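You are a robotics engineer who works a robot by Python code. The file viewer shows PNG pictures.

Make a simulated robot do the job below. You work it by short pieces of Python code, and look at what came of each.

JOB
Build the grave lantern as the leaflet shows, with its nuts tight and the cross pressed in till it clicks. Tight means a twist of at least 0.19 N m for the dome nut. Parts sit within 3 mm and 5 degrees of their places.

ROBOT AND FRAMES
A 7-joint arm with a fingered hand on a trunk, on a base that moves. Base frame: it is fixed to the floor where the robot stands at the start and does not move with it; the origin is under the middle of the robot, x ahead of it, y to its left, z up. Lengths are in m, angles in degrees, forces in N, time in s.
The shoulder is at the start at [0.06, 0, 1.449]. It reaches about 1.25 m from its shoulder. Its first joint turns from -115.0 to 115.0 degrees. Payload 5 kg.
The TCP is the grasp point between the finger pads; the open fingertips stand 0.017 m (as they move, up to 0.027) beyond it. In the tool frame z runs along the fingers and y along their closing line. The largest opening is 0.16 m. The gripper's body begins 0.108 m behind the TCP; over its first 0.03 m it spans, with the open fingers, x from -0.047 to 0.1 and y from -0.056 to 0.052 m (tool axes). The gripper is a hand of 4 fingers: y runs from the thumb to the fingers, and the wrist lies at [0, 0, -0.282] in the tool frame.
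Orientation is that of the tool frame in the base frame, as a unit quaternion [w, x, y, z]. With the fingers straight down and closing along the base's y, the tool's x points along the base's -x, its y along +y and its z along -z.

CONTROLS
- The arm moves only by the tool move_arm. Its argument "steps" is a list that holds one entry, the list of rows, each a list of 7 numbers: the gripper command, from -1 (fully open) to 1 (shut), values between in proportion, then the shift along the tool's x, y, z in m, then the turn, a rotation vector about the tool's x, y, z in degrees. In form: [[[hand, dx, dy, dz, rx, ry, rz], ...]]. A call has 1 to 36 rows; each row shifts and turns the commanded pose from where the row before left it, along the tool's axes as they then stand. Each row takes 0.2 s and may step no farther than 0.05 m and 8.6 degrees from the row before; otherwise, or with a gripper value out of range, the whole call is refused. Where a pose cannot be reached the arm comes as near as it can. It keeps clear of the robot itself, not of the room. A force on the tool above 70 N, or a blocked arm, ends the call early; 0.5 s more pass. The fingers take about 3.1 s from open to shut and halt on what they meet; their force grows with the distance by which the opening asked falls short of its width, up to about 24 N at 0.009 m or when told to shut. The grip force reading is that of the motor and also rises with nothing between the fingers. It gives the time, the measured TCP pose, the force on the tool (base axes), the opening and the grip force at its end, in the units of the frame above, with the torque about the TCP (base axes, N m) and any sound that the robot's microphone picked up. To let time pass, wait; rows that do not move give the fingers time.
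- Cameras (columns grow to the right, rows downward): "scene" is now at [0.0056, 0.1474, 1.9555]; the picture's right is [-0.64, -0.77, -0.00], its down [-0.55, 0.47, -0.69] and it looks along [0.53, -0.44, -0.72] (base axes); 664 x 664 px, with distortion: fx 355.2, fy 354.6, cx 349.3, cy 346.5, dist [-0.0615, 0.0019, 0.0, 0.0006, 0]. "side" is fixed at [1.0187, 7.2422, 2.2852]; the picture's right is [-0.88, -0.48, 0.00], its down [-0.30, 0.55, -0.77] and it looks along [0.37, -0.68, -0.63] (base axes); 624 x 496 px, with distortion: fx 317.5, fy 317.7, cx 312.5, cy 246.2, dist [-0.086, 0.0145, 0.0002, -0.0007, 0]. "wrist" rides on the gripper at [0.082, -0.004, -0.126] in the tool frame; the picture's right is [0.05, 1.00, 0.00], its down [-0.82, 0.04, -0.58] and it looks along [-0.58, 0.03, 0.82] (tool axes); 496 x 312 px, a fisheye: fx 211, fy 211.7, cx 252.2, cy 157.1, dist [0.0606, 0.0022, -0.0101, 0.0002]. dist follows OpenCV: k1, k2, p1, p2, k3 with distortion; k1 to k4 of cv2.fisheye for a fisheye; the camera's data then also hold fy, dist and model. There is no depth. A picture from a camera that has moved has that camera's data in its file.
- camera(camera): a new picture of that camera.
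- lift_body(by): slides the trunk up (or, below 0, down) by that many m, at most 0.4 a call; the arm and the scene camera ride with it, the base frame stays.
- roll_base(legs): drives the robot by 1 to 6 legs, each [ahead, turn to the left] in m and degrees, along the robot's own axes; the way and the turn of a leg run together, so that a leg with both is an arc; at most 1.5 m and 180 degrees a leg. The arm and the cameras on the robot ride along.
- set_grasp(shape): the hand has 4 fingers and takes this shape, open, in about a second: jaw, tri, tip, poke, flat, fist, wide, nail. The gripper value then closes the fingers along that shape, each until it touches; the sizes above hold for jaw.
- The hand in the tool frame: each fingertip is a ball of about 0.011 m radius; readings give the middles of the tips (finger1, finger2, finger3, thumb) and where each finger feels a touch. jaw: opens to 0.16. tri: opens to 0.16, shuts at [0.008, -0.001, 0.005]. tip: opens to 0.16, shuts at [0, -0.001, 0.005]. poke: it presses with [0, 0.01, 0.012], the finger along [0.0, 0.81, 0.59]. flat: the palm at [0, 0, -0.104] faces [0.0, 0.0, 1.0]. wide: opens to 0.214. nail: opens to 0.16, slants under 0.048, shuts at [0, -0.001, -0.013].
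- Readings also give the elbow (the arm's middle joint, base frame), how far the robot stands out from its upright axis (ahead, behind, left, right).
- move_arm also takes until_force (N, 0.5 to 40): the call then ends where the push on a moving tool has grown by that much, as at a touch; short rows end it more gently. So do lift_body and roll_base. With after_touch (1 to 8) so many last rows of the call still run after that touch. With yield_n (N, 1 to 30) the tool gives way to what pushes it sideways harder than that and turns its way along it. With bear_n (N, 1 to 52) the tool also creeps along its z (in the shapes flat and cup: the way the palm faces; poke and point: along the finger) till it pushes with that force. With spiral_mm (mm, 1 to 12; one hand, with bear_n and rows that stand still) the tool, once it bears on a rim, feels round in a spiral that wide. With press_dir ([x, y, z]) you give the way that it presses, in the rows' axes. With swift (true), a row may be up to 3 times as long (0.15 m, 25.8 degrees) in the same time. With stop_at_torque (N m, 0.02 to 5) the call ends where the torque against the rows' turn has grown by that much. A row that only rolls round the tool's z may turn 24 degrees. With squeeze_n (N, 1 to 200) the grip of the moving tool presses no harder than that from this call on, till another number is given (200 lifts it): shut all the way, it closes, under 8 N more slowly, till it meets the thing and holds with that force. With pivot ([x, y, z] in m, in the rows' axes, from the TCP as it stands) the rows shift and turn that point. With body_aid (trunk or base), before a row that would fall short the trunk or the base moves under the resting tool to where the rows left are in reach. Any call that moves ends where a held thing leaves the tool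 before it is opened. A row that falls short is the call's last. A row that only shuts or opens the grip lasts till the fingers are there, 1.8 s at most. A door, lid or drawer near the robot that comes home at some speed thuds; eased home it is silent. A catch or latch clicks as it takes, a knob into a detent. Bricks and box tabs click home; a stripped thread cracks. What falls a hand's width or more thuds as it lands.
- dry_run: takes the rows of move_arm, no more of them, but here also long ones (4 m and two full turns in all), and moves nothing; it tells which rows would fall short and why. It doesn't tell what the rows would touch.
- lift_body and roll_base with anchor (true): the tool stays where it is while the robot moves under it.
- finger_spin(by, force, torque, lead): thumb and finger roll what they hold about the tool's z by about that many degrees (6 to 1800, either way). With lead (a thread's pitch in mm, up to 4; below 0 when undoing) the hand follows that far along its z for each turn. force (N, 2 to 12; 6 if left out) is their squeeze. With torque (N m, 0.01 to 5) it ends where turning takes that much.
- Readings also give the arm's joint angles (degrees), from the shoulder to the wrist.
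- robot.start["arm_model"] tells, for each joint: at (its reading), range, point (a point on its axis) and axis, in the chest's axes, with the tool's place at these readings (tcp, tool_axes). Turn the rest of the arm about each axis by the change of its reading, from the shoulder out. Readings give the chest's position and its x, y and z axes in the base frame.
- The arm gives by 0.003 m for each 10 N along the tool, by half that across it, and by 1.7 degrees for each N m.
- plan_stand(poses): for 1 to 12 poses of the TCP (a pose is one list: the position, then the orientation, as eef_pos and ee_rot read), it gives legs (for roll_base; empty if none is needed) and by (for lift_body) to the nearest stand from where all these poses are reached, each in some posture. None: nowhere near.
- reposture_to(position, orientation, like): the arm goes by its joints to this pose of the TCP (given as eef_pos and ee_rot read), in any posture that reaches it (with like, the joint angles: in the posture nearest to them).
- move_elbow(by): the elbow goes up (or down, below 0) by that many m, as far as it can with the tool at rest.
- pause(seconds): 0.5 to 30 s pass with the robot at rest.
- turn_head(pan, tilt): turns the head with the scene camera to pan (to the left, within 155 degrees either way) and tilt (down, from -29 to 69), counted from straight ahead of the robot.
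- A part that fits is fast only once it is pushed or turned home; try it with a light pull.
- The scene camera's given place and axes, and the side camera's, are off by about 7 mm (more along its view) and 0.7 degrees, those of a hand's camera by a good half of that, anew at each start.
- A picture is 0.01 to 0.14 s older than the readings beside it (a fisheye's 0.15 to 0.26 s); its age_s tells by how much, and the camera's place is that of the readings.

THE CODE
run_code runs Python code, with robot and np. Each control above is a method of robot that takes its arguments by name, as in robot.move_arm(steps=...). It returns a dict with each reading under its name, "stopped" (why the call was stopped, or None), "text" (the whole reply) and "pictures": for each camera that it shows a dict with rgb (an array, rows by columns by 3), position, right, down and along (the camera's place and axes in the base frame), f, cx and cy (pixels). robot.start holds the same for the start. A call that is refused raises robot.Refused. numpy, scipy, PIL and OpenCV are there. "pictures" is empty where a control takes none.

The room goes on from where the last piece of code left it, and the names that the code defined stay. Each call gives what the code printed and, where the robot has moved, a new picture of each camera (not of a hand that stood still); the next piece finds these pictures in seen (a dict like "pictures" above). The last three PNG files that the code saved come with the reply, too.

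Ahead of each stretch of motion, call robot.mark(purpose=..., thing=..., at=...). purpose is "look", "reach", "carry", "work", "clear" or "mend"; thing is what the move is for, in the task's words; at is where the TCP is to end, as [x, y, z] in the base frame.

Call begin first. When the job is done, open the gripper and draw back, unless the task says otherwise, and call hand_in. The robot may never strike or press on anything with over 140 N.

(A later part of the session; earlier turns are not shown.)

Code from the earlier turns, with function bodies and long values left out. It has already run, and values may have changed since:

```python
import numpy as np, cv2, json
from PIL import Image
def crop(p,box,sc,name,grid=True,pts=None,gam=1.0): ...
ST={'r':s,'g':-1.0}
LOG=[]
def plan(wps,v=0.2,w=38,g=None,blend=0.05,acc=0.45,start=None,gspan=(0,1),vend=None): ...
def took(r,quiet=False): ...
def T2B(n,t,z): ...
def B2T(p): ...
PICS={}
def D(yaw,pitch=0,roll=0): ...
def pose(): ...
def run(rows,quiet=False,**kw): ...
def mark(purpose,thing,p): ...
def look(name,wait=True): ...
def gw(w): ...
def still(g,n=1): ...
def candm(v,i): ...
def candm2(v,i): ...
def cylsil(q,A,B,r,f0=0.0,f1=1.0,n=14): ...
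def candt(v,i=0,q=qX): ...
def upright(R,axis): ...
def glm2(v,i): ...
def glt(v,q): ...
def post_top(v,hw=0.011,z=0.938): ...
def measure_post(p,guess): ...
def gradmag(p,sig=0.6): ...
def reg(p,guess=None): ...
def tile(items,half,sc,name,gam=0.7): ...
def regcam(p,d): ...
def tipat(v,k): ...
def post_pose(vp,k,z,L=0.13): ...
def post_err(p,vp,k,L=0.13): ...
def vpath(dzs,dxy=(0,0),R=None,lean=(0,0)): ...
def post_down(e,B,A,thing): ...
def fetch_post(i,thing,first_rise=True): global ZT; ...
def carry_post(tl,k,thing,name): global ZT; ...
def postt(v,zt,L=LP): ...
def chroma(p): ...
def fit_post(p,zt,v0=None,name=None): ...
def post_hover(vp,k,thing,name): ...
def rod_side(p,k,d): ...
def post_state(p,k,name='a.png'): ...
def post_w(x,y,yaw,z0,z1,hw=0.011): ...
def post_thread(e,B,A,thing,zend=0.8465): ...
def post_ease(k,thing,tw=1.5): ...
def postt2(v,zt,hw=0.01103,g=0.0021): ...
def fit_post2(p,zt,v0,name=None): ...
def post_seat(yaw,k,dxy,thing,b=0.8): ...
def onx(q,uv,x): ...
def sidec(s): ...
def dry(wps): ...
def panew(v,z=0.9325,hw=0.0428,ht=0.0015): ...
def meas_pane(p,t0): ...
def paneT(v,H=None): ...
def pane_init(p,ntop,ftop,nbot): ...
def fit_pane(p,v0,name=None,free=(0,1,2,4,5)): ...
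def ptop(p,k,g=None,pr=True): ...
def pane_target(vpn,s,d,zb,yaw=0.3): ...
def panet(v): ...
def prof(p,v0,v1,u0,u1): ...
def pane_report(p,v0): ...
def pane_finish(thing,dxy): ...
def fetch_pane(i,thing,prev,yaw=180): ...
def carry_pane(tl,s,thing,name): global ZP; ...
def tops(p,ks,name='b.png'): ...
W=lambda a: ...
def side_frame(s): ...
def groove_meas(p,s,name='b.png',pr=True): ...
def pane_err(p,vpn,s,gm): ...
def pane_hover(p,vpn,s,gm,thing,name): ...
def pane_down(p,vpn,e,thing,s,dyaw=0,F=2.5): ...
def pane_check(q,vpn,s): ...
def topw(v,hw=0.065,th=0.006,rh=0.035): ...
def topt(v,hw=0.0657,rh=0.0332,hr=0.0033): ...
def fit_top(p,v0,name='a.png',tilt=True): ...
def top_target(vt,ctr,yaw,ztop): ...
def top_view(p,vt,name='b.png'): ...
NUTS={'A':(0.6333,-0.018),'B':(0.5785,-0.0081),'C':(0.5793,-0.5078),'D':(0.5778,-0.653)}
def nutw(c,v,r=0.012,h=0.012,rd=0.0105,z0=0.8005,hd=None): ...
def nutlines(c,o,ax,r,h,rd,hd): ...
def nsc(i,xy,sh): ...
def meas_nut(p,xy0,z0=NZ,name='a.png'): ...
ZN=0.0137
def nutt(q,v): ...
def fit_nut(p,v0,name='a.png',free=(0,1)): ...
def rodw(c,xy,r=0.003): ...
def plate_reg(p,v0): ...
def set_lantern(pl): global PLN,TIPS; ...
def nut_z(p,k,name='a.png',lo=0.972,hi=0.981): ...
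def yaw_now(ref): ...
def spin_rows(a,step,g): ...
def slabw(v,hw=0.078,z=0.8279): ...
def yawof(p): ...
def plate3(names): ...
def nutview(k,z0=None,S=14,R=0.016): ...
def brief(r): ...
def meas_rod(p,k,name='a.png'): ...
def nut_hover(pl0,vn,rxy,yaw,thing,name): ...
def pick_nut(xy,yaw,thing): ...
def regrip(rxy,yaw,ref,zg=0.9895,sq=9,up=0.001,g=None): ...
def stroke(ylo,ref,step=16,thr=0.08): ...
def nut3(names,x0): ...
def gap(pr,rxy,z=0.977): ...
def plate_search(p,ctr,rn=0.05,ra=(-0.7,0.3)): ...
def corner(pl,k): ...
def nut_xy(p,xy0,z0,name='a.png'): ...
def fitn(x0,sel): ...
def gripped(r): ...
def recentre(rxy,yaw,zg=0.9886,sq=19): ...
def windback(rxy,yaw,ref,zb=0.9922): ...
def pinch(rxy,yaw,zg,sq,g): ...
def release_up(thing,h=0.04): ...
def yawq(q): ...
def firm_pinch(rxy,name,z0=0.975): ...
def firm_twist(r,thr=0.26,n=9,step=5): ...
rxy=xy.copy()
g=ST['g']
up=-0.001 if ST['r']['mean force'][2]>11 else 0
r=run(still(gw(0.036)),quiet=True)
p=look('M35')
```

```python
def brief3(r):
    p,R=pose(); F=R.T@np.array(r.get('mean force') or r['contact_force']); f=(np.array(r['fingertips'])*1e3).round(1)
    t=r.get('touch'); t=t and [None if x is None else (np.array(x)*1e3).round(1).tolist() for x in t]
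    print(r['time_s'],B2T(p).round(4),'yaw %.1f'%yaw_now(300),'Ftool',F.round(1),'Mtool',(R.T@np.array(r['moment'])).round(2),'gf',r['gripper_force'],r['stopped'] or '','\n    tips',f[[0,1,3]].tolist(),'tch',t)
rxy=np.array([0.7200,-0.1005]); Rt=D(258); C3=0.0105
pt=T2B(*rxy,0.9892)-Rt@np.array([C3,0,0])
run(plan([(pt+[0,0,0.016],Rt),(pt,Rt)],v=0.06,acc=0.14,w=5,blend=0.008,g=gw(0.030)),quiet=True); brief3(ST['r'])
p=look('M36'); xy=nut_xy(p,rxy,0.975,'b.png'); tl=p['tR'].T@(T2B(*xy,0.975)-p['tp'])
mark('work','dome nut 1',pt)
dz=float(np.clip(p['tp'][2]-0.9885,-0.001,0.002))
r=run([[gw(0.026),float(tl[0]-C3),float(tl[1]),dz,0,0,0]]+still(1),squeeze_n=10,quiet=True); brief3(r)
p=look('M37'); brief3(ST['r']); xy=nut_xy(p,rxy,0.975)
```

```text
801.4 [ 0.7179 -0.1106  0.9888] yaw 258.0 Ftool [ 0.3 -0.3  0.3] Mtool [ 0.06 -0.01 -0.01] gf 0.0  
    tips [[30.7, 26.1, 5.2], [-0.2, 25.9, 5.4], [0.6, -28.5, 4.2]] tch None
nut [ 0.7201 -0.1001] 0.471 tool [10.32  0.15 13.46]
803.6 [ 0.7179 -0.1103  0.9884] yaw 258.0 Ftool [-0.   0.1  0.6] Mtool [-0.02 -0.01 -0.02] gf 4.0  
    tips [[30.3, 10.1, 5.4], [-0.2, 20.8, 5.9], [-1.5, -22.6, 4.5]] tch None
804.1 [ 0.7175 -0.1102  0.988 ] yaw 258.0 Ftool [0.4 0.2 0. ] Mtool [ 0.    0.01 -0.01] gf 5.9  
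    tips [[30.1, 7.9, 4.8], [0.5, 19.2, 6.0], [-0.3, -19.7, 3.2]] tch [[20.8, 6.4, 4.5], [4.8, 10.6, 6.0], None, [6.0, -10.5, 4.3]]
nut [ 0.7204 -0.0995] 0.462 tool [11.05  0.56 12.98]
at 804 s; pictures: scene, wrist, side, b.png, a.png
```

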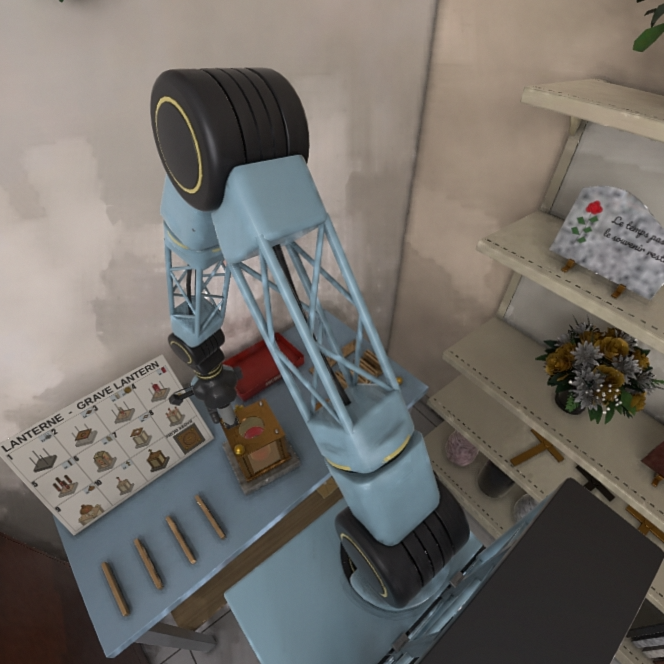

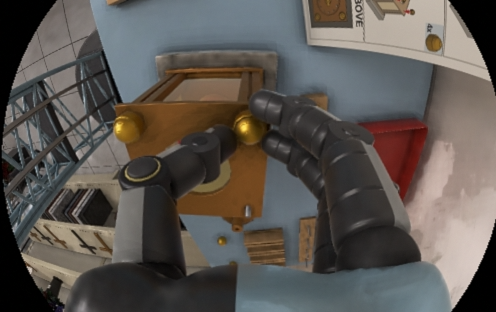

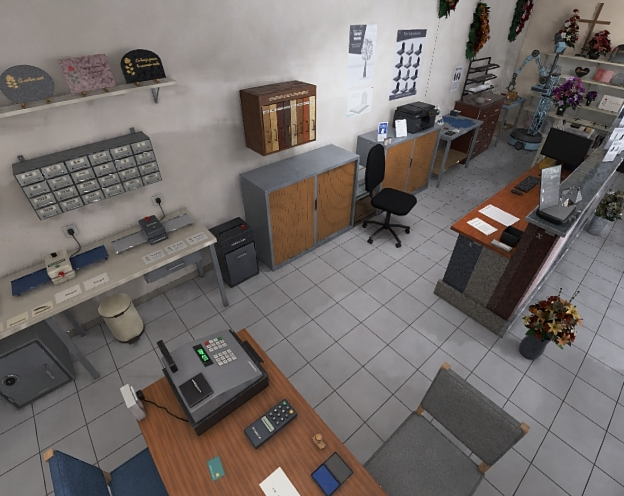

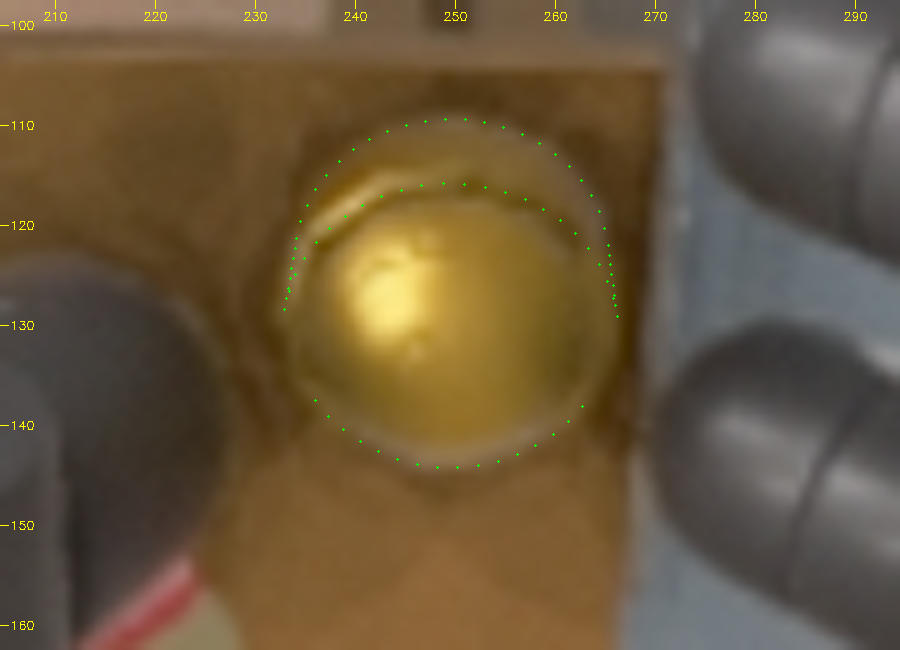

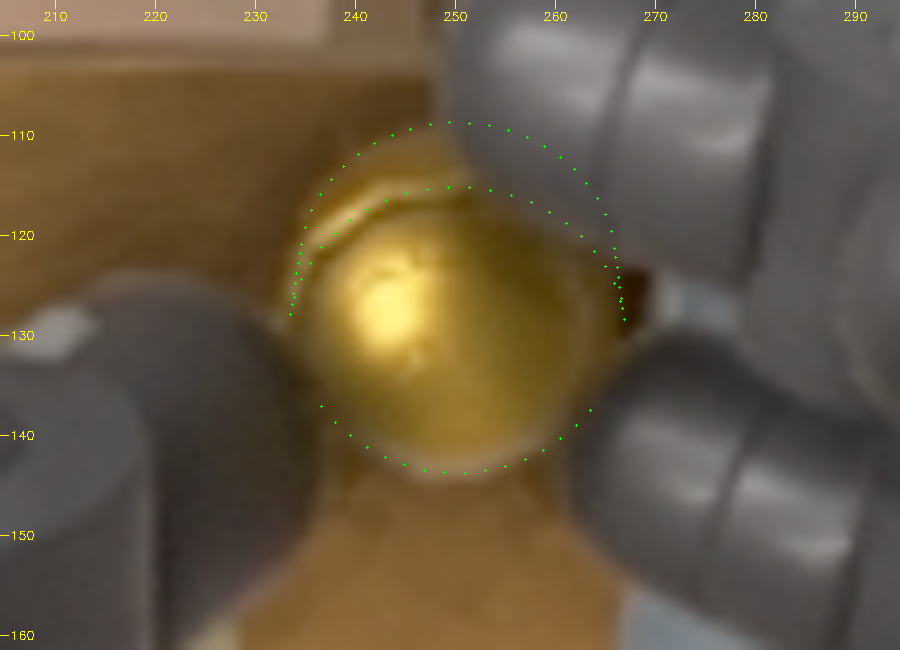

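```python
r=run(still(1,3)+[[1,0,0,0.0008,0,0,0]]*2+still(1,2),squeeze_n=200,quiet=True); brief3(r)
p=look('M38'); brief3(ST['r']); xy=nut_xy(p,rxy,0.975)
```

```text
805.7 [ 0.7173 -0.1107  0.987 ] yaw 258.0 Ftool [-0.4 -0.6 -2.8] Mtool [0.01 0.01 0.05] gf 24.3  
    tips [[29.9, 2.5, 4.4], [1.1, 18.1, 5.5], [0.4, -17.4, 3.4]] tch [[22.5, 3.8, 5.1], [4.2, 11.5, 6.3], None, [4.7, -8.8, 4.9]]
806.2 [ 0.7167 -0.1112  0.988 ] yaw 258.0 Ftool [-0.9 -1.  -2.9] Mtool [-0.02 -0.02  0.  ] gf 24.1  
    tips [[29.9, 2.5, 4.4], [1.1, 18.1, 5.5], [0.4, -17.4, 3.4]] tch [[22.1, 2.8, 5.0], [3.2, 10.5, 6.1], None, [6.4, -9.5, 4.6]]
nut [ 0.7205 -0.0996] 0.415 tool [12.19  1.24 13.  ]
at 806 s; pictures: scene, wrist, side, a.png
```

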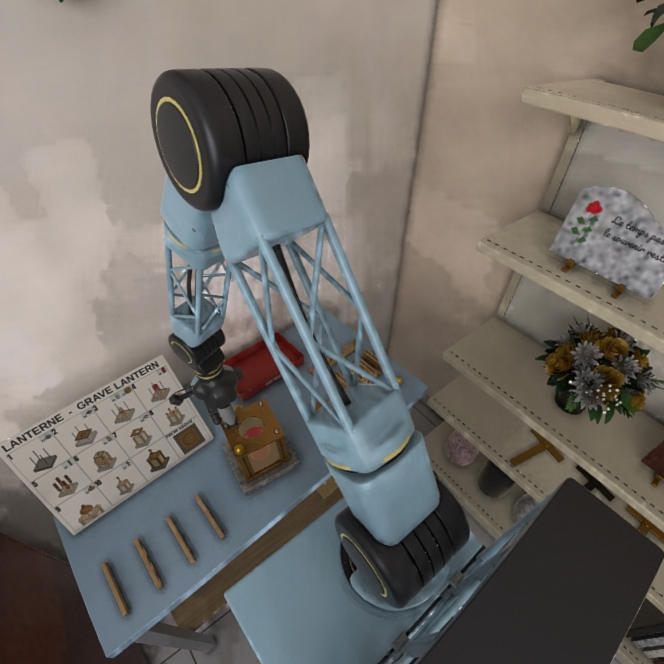

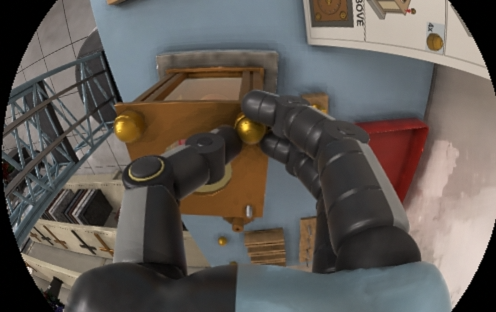

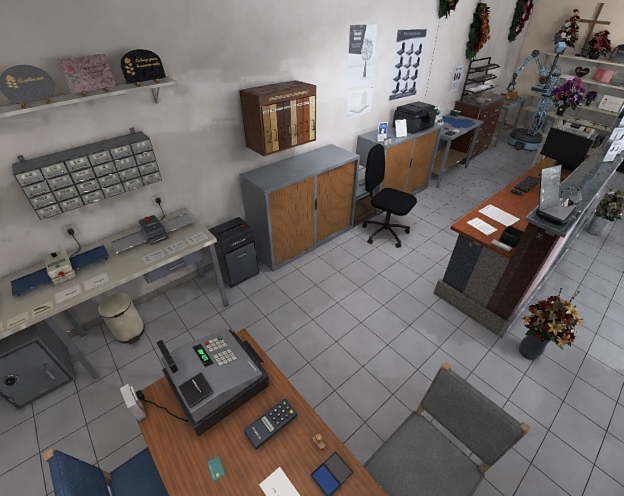

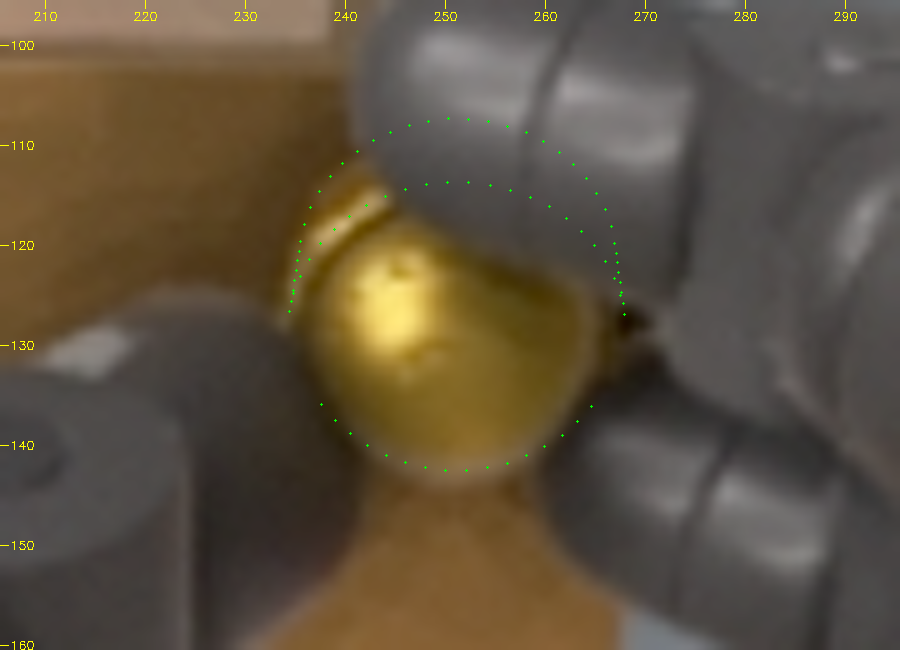

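```python
PV=[0.0107,0.0008,0]
r=run([[1,0,0,0.0005,0,0,2],[1,0,0,0.0005,0,0,4]]+[[1,0,0,0,0,0,4]]*2+[[1,0,0,0,0,0,3],[1,0,0,0,0,0,1]],pivot=PV,stop_at_torque=0.38,quiet=True); brief3(r)
p=look('M39'); brief3(ST['r']); xy=nut_xy(p,rxy,0.975)
```

```text
808.0 [ 0.7118 -0.1112  0.9873] yaw 240.4 Ftool [-5.5 -6.3 -3.2] Mtool [ 0.05  0.08 -0.32] gf 24.0  
    tips [[30.1, -5.1, 2.2], [0.2, 13.7, 5.1], [-0.2, -10.2, 0.5]] tch [[24.4, 1.9, 9.1], [4.0, 9.9, 5.4], None, [4.7, -6.0, 4.5]]
808.5 [ 0.7118 -0.1109  0.9874] yaw 240.4 Ftool [-5.1 -5.7 -3.9] Mtool [ 0.06  0.07 -0.26] gf 24.2  
    tips [[30.1, -5.1, 2.2], [0.2, 13.7, 5.1], [-0.2, -10.2, 0.5]] tch [[23.6, 2.1, 8.8], [3.7, 10.2, 5.0], None, [4.7, -5.8, 4.6]]
nut [ 0.722  -0.0993] 0.443 tool [15.08  3.19 12.46]
at 808 s; pictures: scene, wrist, side, a.png
```

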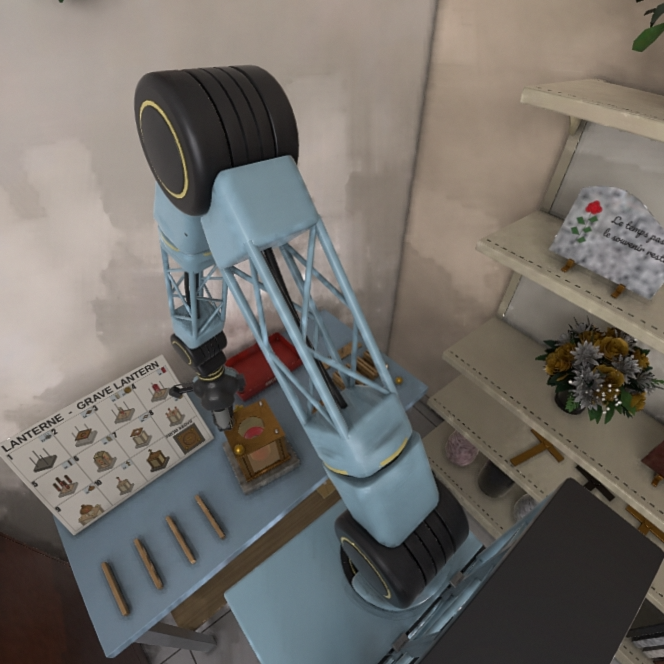

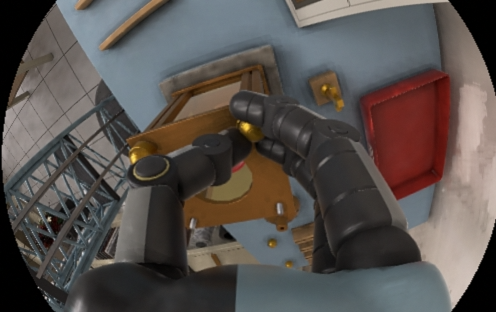

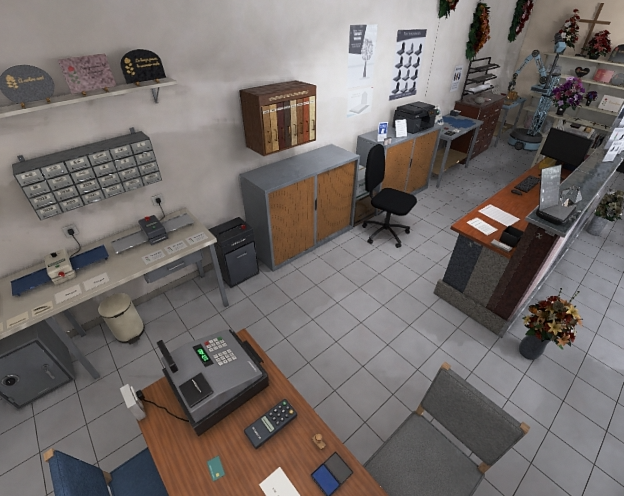

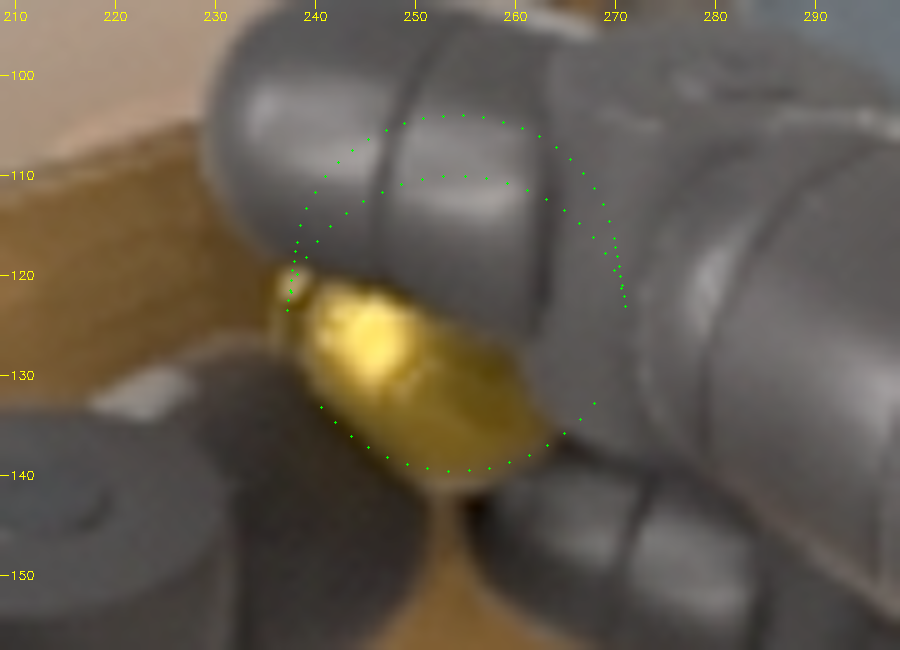

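```python
r=release_up('dome nut 1'); brief3(r)
p0,R0=pose()
r=run(plan([(p0+[0,0,0.05],R0)],v=0.12,acc=0.3,g=gw(0.08)),quiet=True); brief(r)
p=look('M40',wait=False); 
r=took(robot.set_grasp(shape='tip'),True); ST['g']=-1
xyD=np.array(NUTS['D']); Rt=D(360); mark('reach','dome nut 3',T2B(*xyD,0.8186))
wps=[(T2B(0.66,-0.25,1.045),D(285)),(T2B(0.585,-0.60,0.97),D(350)),(T2B(*xyD,0.90),Rt),(T2B(*xyD,0.858),Rt)]
print(dry(wps)['text'][:200])
r=run(plan(wps,v=0.22,w=40,blend=[0.06,0.06,0.02],g=gw(0.034),gspan=(0,0.75)),squeeze_n=9)
print('elbow',B2T(r['elbow']))
p=look('M41'); xyD2,s=meas_nut(p,xyD)
```

```text
810.2 [ 0.7119 -0.1106  0.9878] yaw 240.0 Ftool [-0.1  0.1 -1.4] Mtool [-0.01  0.01  0.04] gf 0.0  
    tips [[30.4, 29.7, 6.6], [-0.3, 28.7, 7.0], [0.3, -28.9, 3.5]] tch None
811.7 [ 0.7121 -0.1103  1.038 ] yaw 240.0 Ftool [-0.1  0.6  0.7] Mz -0.01 gf 0.1 cd 96.1 tch None 
every row is in reach
fingertips at the last pose, as now bent (base frame): [[0.359, -0.674, 0.868], [0.379, -0.712, 0.851], [0.418, -0.688, 0.873], [0.324, -0.883, 0.853]]
t 817.1 ntz [ 0.5753 -0.6531  0.8586] ypr [-0.02 -0.19  0.11] F [-0.4  0.1  0.4] M [-0.01 -0.   -0.05] w 0.0351 gf 0.0 q [71.1, 55.5, 26.3, 106.2, -47.1, 30.1, -105.4]  
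elbow [ 0.3402 -0.5569  1.5264]
nut [ 0.577  -0.6516] 0.729 tool [-1.98  1.44 53.36]
at 818 s; pictures: scene, wrist, side, a.png
```

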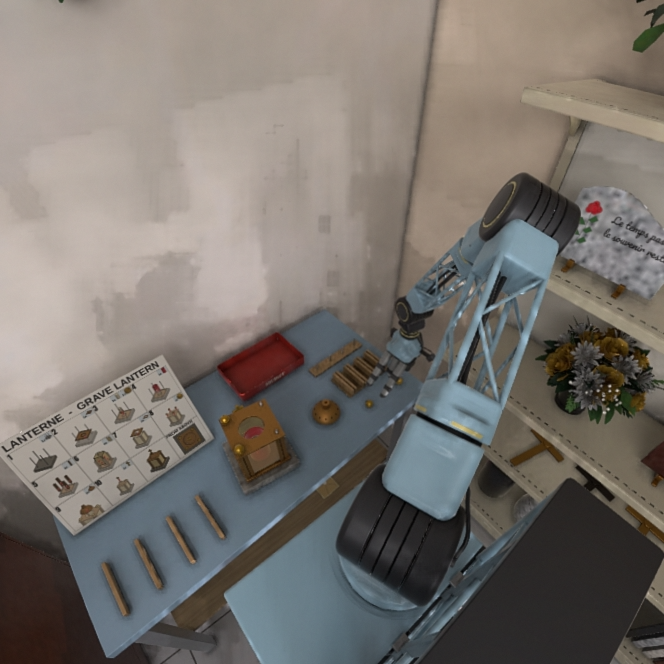

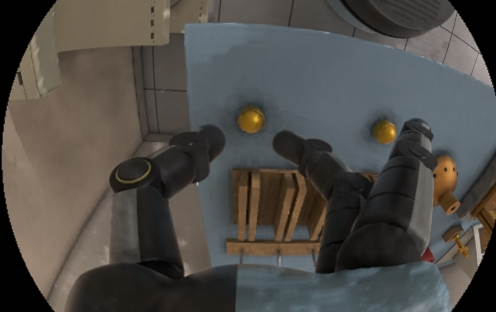

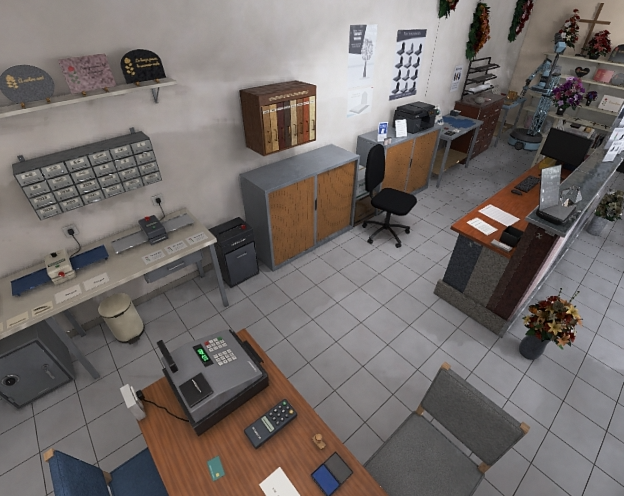

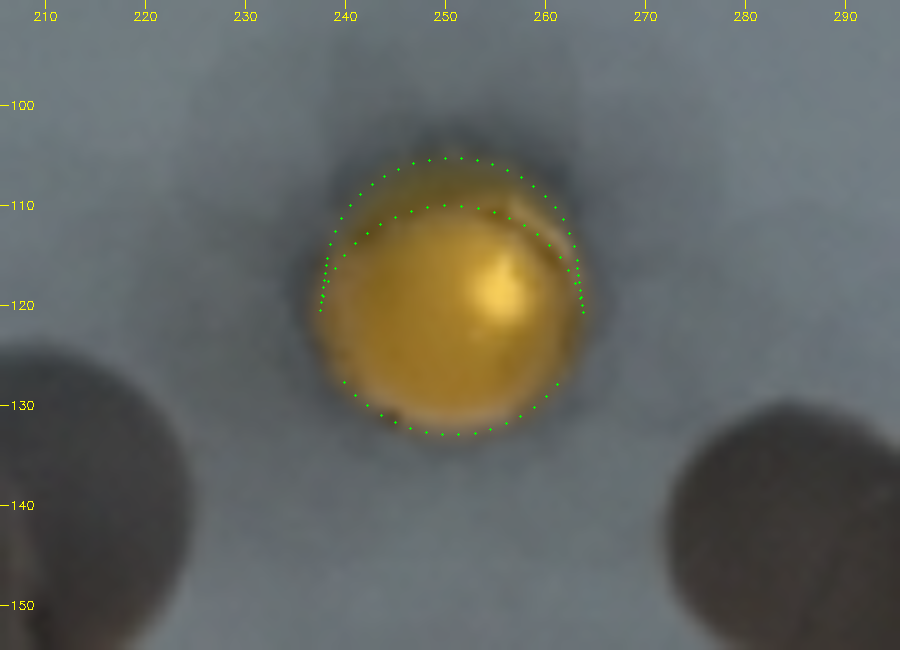

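```python
r=pick_nut(xyD2,360,'dome nut 3')
if gripped(r):
    tBR=corner(PLN,'BR'); print(tBR)
    p0,R0=pose(); mark('carry','dome nut 3',T2B(*tBR,0.992))
    wps=[(p0+[0,0,0.09],D(358)),(T2B(0.64,-0.40,1.03),D(325)),(T2B(*tBR,1.045),D(304)),(T2B(*tBR,1.019),D(302))]
    r=run(plan(wps,v=0.2,w=40,blend=[0.05,0.08,0.02],acc=0.35))
    p=look('M42'); vn,s=fit_nut(p,[0,0,ZN,0,0],'b.png'); rxy,hp,pl0=meas_rod(p,'BR')
```

```text
t 819.0 ntz [ 0.5773 -0.652   0.8187] ypr [-0.02 -0.06  0.  ] F [ 0.5 -0.5  0.8] M [-0.04 -0.01  0.01] w 0.0323 gf 0.0 q [68.9, 59.0, 23.6, 104.6, -48.8, 27.3, -103.7]  
   | touch: [-, -, -, [-0.0029, -0.0316, 0.0188]]
t 820.3 ntz [ 0.5774 -0.652   0.8185] ypr [-0.03 -0.1   0.  ] F [-1.1 -0.7  0.4] M [-0.    0.01 -0.03] w 0.0212 gf 8.7 q [68.8, 59.0, 23.5, 104.7, -48.9, 27.2, -103.6]  
   | mean force: [0.15, -0.12, 1.11]
   | touch: [-, [-0.0013, 0.0122, 0.0065], -, [0.0012, -0.0131, 0.0057]]
[ 0.7032 -0.1982]
t 824.6 ntz [ 0.7042 -0.198   1.0169] ypr [-58.02   0.13   0.39] F [ 0.5 -0.2 -0.2] M [-0.03  0.    0.  ] w 0.0211 gf 9.0 q [20.7, 28.6, 20.4, 127.5, -21.4, 26.7, -18.4]  
   | touch: [-, [-0.0011, 0.0121, 0.0063], -, [0.002, -0.011, 0.0042]]
nut in tool [-0.34  0.84 13.7   0.    0.  ] 0.561
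rod [ 0.7025 -0.1979] 0.488 plate hole [ 0.7028 -0.1991] tips [ 0.7026 -0.1994  0.9832] plate [ 0.6625 -0.141  -0.1794] 0.467
at 825 s; pictures: scene, wrist, side, b.png, a.png
```

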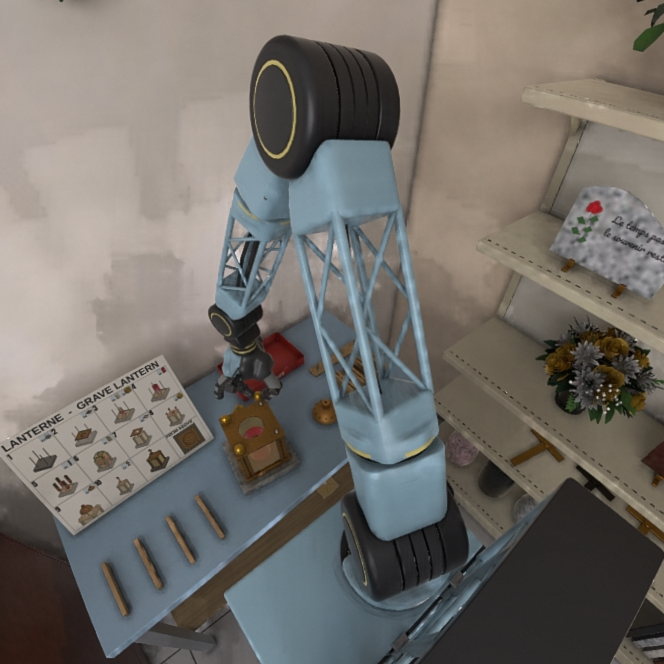

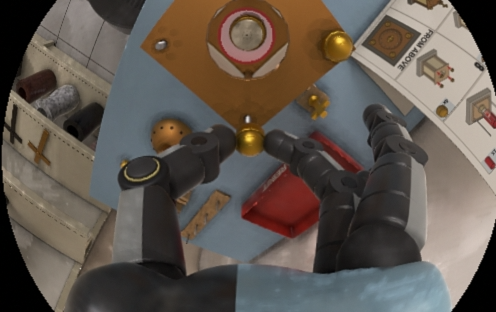

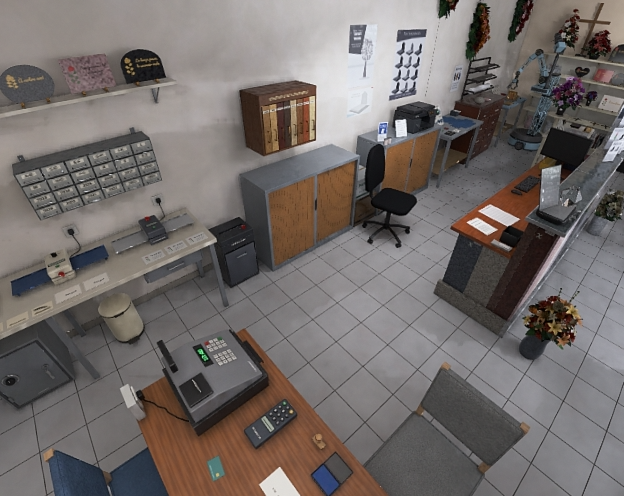

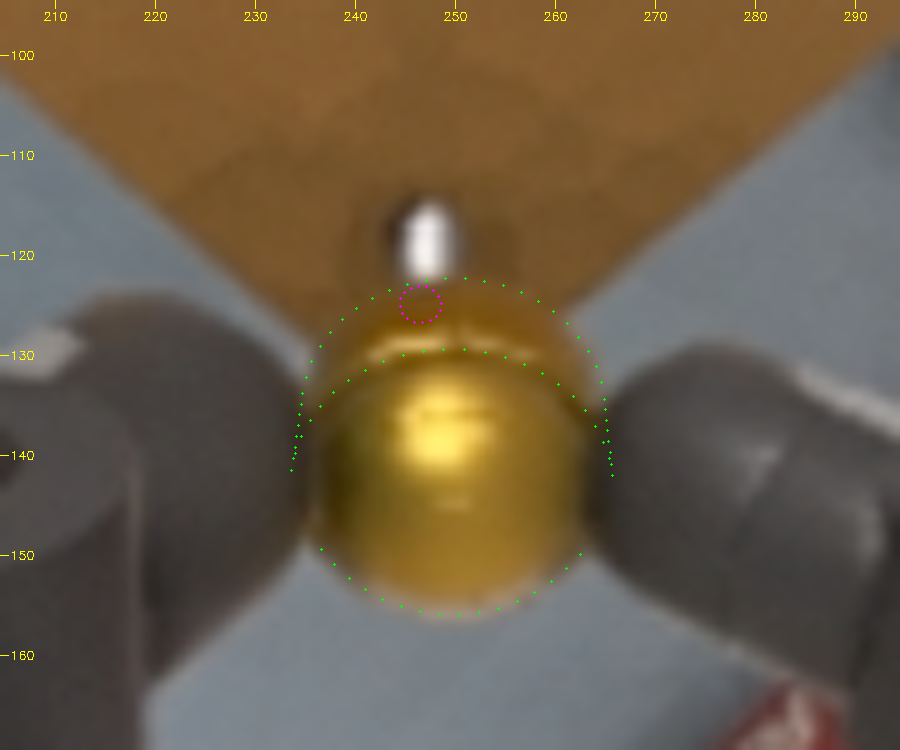

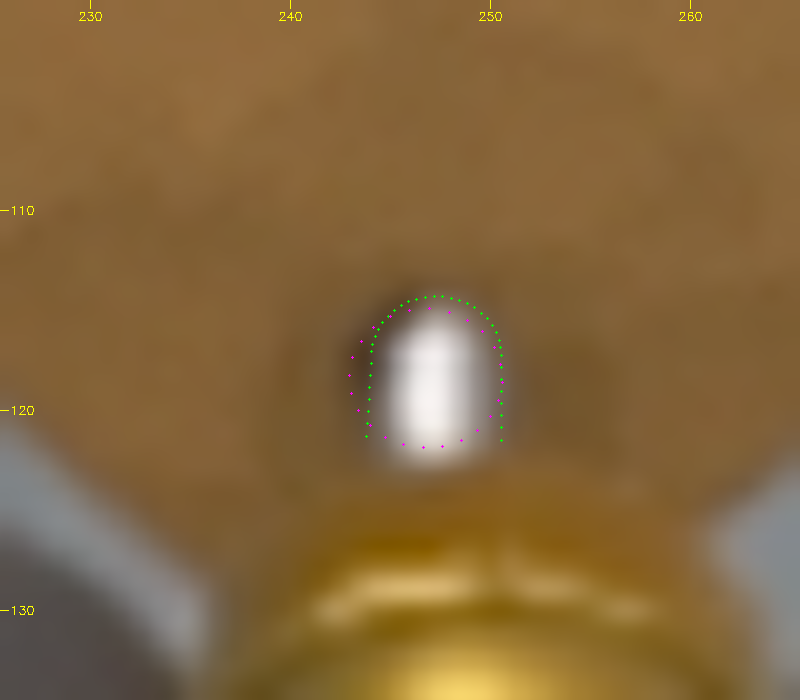

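```python
rxy=np.array([0.7029,-0.1985])
q,vn2,e=nut_hover(pl0,vn,rxy,302,'dome nut 3','M43')
mark('carry','dome nut 3',T2B(*rxy,0.992))
r=run(vpath([0.0003,0.0007]+[0.0012]*11,dxy=e*0.9),until_force=3)
p=look('M44'); brief(ST['r']); fit_nut(p,vn2,'b.png')
```

```text
t 826.4 ntz [ 0.7024 -0.1982  1.0043] ypr [-57.94   0.08  -0.05] F [-0.1  0.7  0. ] M [-0.01 -0.    0.03] w 0.0211 gf 9.0 q [19.3, 30.0, 19.0, 127.5, -22.6, 25.6, -17.3]  
   | touch: [-, [-0.0004, 0.0126, 0.0063], -, [0.0016, -0.0117, 0.0034]]
nut in tool [-0.42  0.76 13.7   0.    0.  ] 0.529
plate shift [-0.38 -0.24] 0.447 nut base [ 0.7034 -0.1985  0.9863] err [-0.93 -0.21]
t 829.8 ntz [ 0.7013 -0.1994  0.9967] ypr [-57.95   0.24  -0.14] F [-1.5  0.6  0.7] M [ 0.02  0.01 -0.04] w 0.0197 gf 9.0 q [18.7, 30.9, 18.0, 127.7, -23.3, 24.4, -16.7] STOP stopped in row 12: the force on the tool changed by as much as was asked; the commanded pose now lies on the row's line, as far along as the tool got
   | touch: [-, [0.0, 0.0125, 0.0065], -, [-0.0004, -0.0099, 0.0073]]
   | stopped in row 12: the force on the tool changed by as much as was asked; the commanded pose now lies on the row's line, as far along as the tool got
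830.3 [ 0.7014 -0.1991  0.9967] yaw 302.1 Ftool [ 1.3 -0.5 -1.1] Mz -0.01 gf 8.6 cd 36.7 tch ([0.0005, 0.0121, 0.0059], [-0.0005, -0.0101, 0.0061]) 
nut in tool [ 1.47  1.91 13.7   0.    0.  ] 0.391
at 830 s; pictures: scene, wrist, side, a.png, b.png
```

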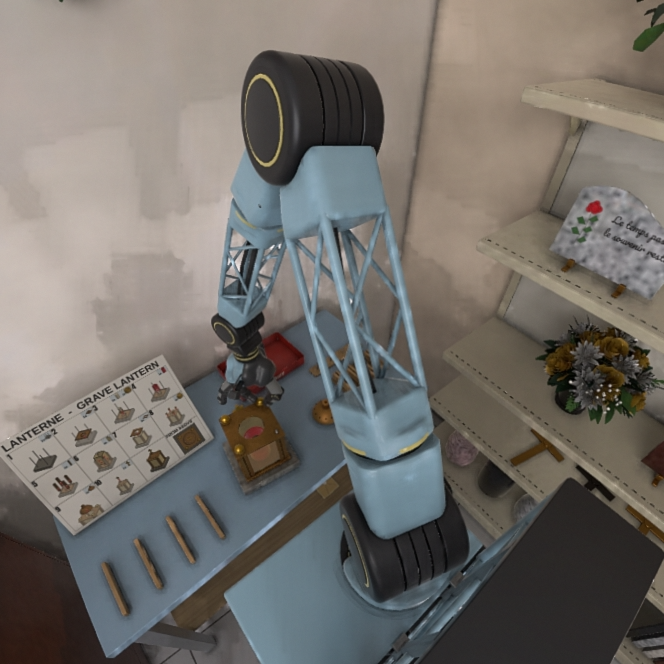

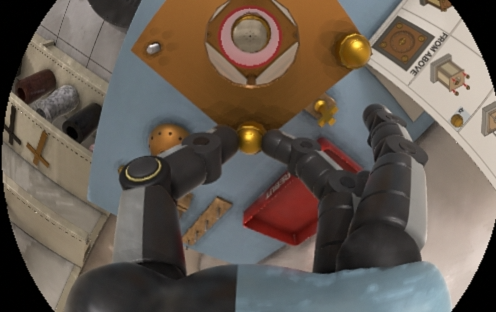

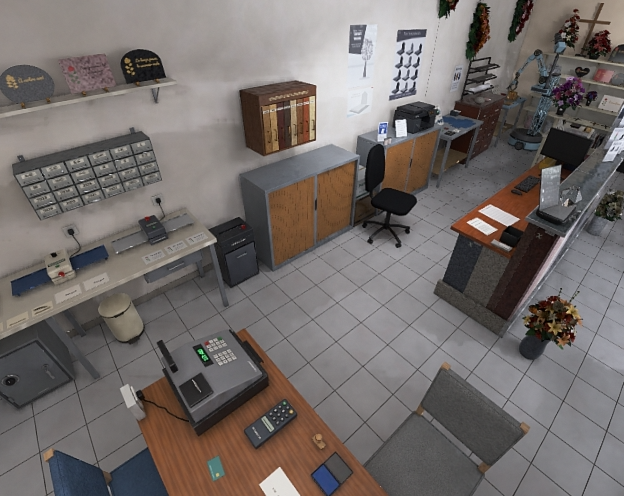

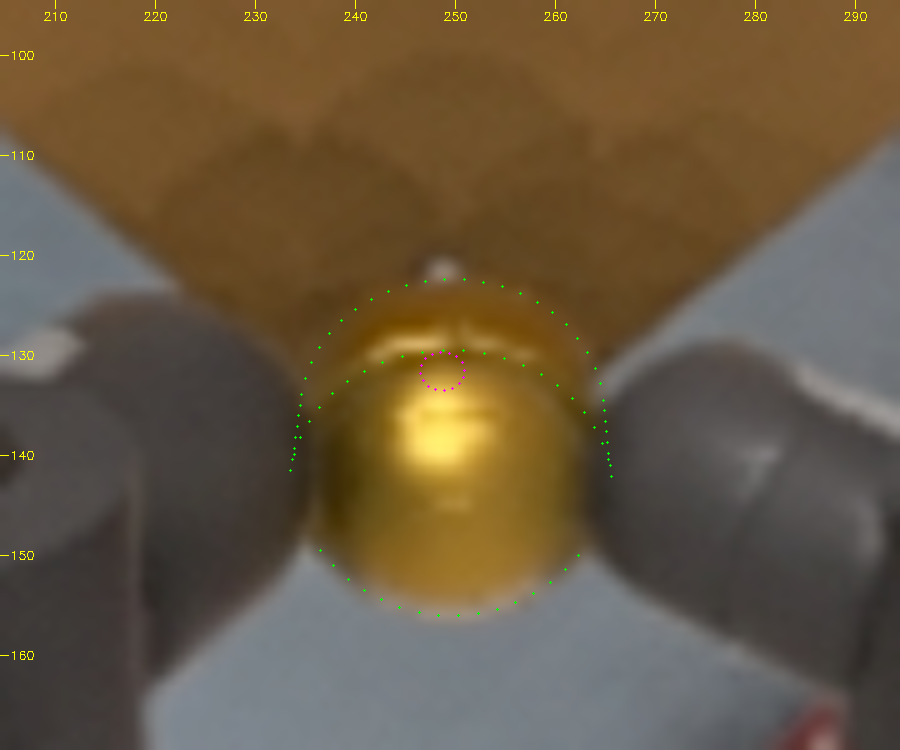

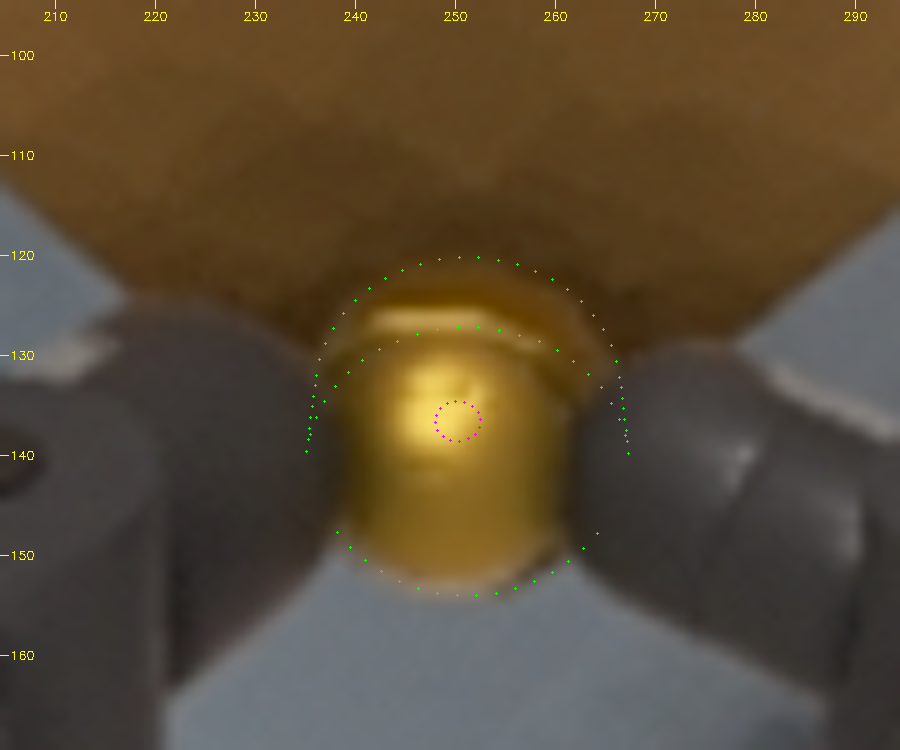

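```python
p=PICS['M44']
for z in (0.0137,0.0155,0.0175):
    fit_nut(p,[-0.0004+(0.0175-z)*0.5,0.001,z,0,0],None,free=(0,1,3,4))
fit_nut(PICS['M43'],vn2,None,free=(0,1,3,4))
nut_z(p,'BR',None,lo=0.974,hi=0.986)
pl,s=plate_reg(p,PLN); print(pl, corner(pl,'BR'), (p['tR'].T@(T2B(*(rxy+(pl-pl0)[:2]),0.98)-p['tp']))*1e3)
ims=[]
for k in ['M43','M44']:
    a=PICS[k]['rgb'][108:165,222:278]; a=(255*(a/255.)**0.65).astype(np.uint8)
    ims.append(cv2.resize(a,None,fx=11,fy=11,interpolation=cv2.INTER_LANCZOS4))
Image.fromarray(np.hstack(ims)).save('a.png')
crop(seen['scene'],(215,370,305,450),10,'b.png',gam=0.8)
for r in LOG[-3:]: print(r['fingertips'],r['text'][-200:])
```

```text
nut in tool [ 1.24  1.76 13.7   1.39 -1.56] 0.398
nut in tool [-0.03  1.81 15.5   1.56 -2.77] 0.412
nut in tool [ -3.1    1.61  17.5   -0.77 -17.63] 0.464
nut in tool [-0.5   0.52 13.7   1.94 -0.86] 0.531
nut band bottom z 0.9786 side 1.09 0.731 plate [ 0.6626 -0.1415 -0.1779] nut in tool [-1.3   1.83 18.11]
[ 0.6626 -0.1415 -0.1779] [ 0.7027 -0.1992] [-0.6768  1.4469 16.6866]
[[0.0296, 0.0955, 0.0039], [-0.0005, 0.0196, 0.0053], [-0.0296, 0.1065, 0.0003], [-0.0004, -0.0222, 0.0046]] -20.6]
stands out: [0.685, 0.31, 0.35, 0.35]
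chest position: [0.0927, -0.1791, 1.2743]
chest axes: [[0.9359, -0.3523, -0.0001], [0.3523, 0.9359, 0.0], [0.0001, 0.0, 1.0]]
head pan, tilt: [-40.1, 46.4]
[[0.0296, 0.0955, 0.0039], [-0.0003, 0.0178, 0.0046], [-0.0296, 0.1065, 0.0003], [0.0006, -0.0189, 0.0029]] 0], [0.0, 0.0, 1.0]]
head pan, tilt: [-40.1, 46.4]
stopped in row 12: the force on the tool changed by as much as was asked; the commanded pose now lies on the row's line, as far along as the tool got
[[0.0296, 0.0955, 0.0039], [-0.0003, 0.0178, 0.0046], [-0.0296, 0.1065, 0.0003], [0.0006, -0.0189, 0.0029]] .1811, -20.6]
stands out: [0.684, 0.31, 0.35, 0.35]
chest position: [0.0927, -0.1791, 1.2743]
chest axes: [[0.9359, -0.3523, 0.0], [0.3523, 0.9359, 0.0], [0.0, 0.0, 1.0]]
head pan, tilt: [-40.1, 46.4]
at 830 s; pictures: a.png, b.png
```

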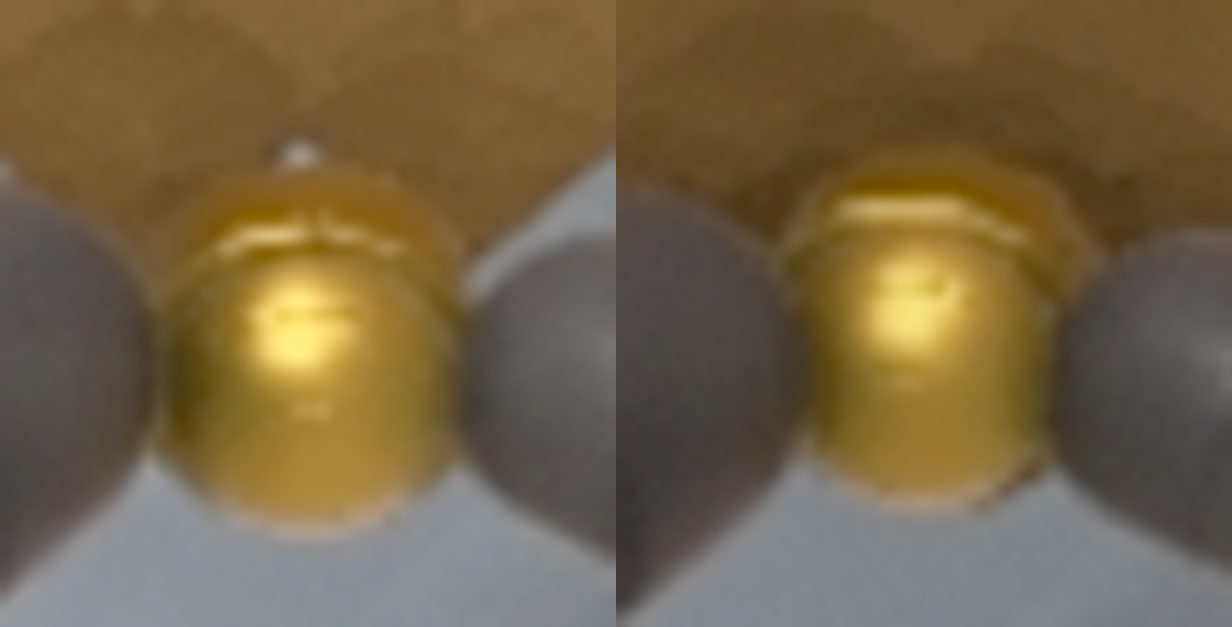

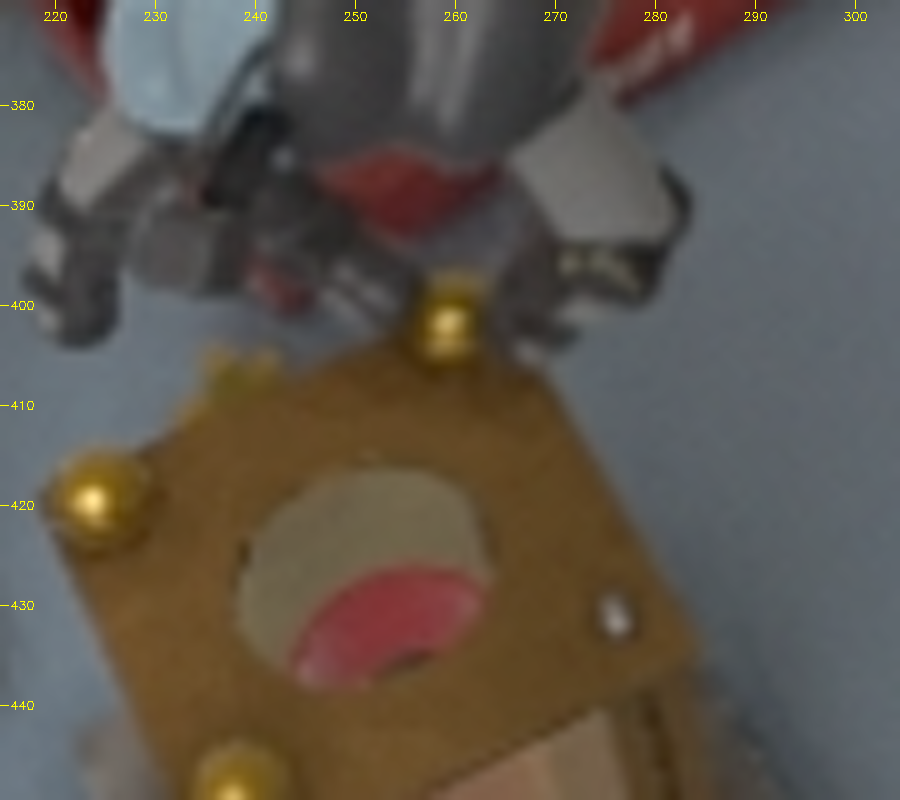

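```python
g=ST['g']
r=run([[g,-0.0003,0.0005,0,0,0,0]]*2+[[g,0,0,0.001,0,0,0]]*6,until_force=3)
p=look('M45'); brief(ST['r']); fit_nut(p,vn2,'b.png'); nut_z(p,'BR',None,lo=0.974,hi=0.986)
ims=[]
for k in ['M44','M45']:
    a=PICS[k]['rgb'][108:165,222:278]; a=(255*(a/255.)**0.65).astype(np.uint8)
    ims.append(cv2.resize(a,None,fx=11,fy=11,interpolation=cv2.INTER_LANCZOS4))
Image.fromarray(np.hstack(ims)).save('a.png')
```

```text
t 831.7 ntz [ 0.7013 -0.199   0.9953] ypr [-57.86   0.18  -0.15] F [-1.   0.3  0.9] M [ 0.01 -0.01 -0.01] w 0.0197 gf 8.6 q [18.7, 31.0, 18.1, 127.7, -23.3, 24.4, -16.8] STOP stopped in row 5: the force on the tool changed by as much as was asked; the commanded pose now lies on the row's line, as far along as the tool got
   | touch: [-, [-0.0008, 0.0117, 0.0059], -, [-0.0001, -0.0103, 0.0069]]
   | stopped in row 5: the force on the tool changed by as much as was asked; the commanded pose now lies on the row's line, as far along as the tool got
832.2 [ 0.7011 -0.1994  0.9953] yaw 302.1 Ftool [ 0.9 -1.4 -1.7] Mz -0.01 gf 8.8 cd 36.7 tch ([0.0001, 0.0124, 0.0055], [0.0002, -0.0114, 0.0071]) 
nut in tool [ 1.65  1.66 13.7   0.    0.  ] 0.43
nut band bottom z 0.9779 side 0.98 0.767 plate [ 0.6619 -0.1411 -0.1791] nut in tool [-0.52  1.75 17.32]
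at 832 s; pictures: scene, wrist, side, b.png, a.png
```

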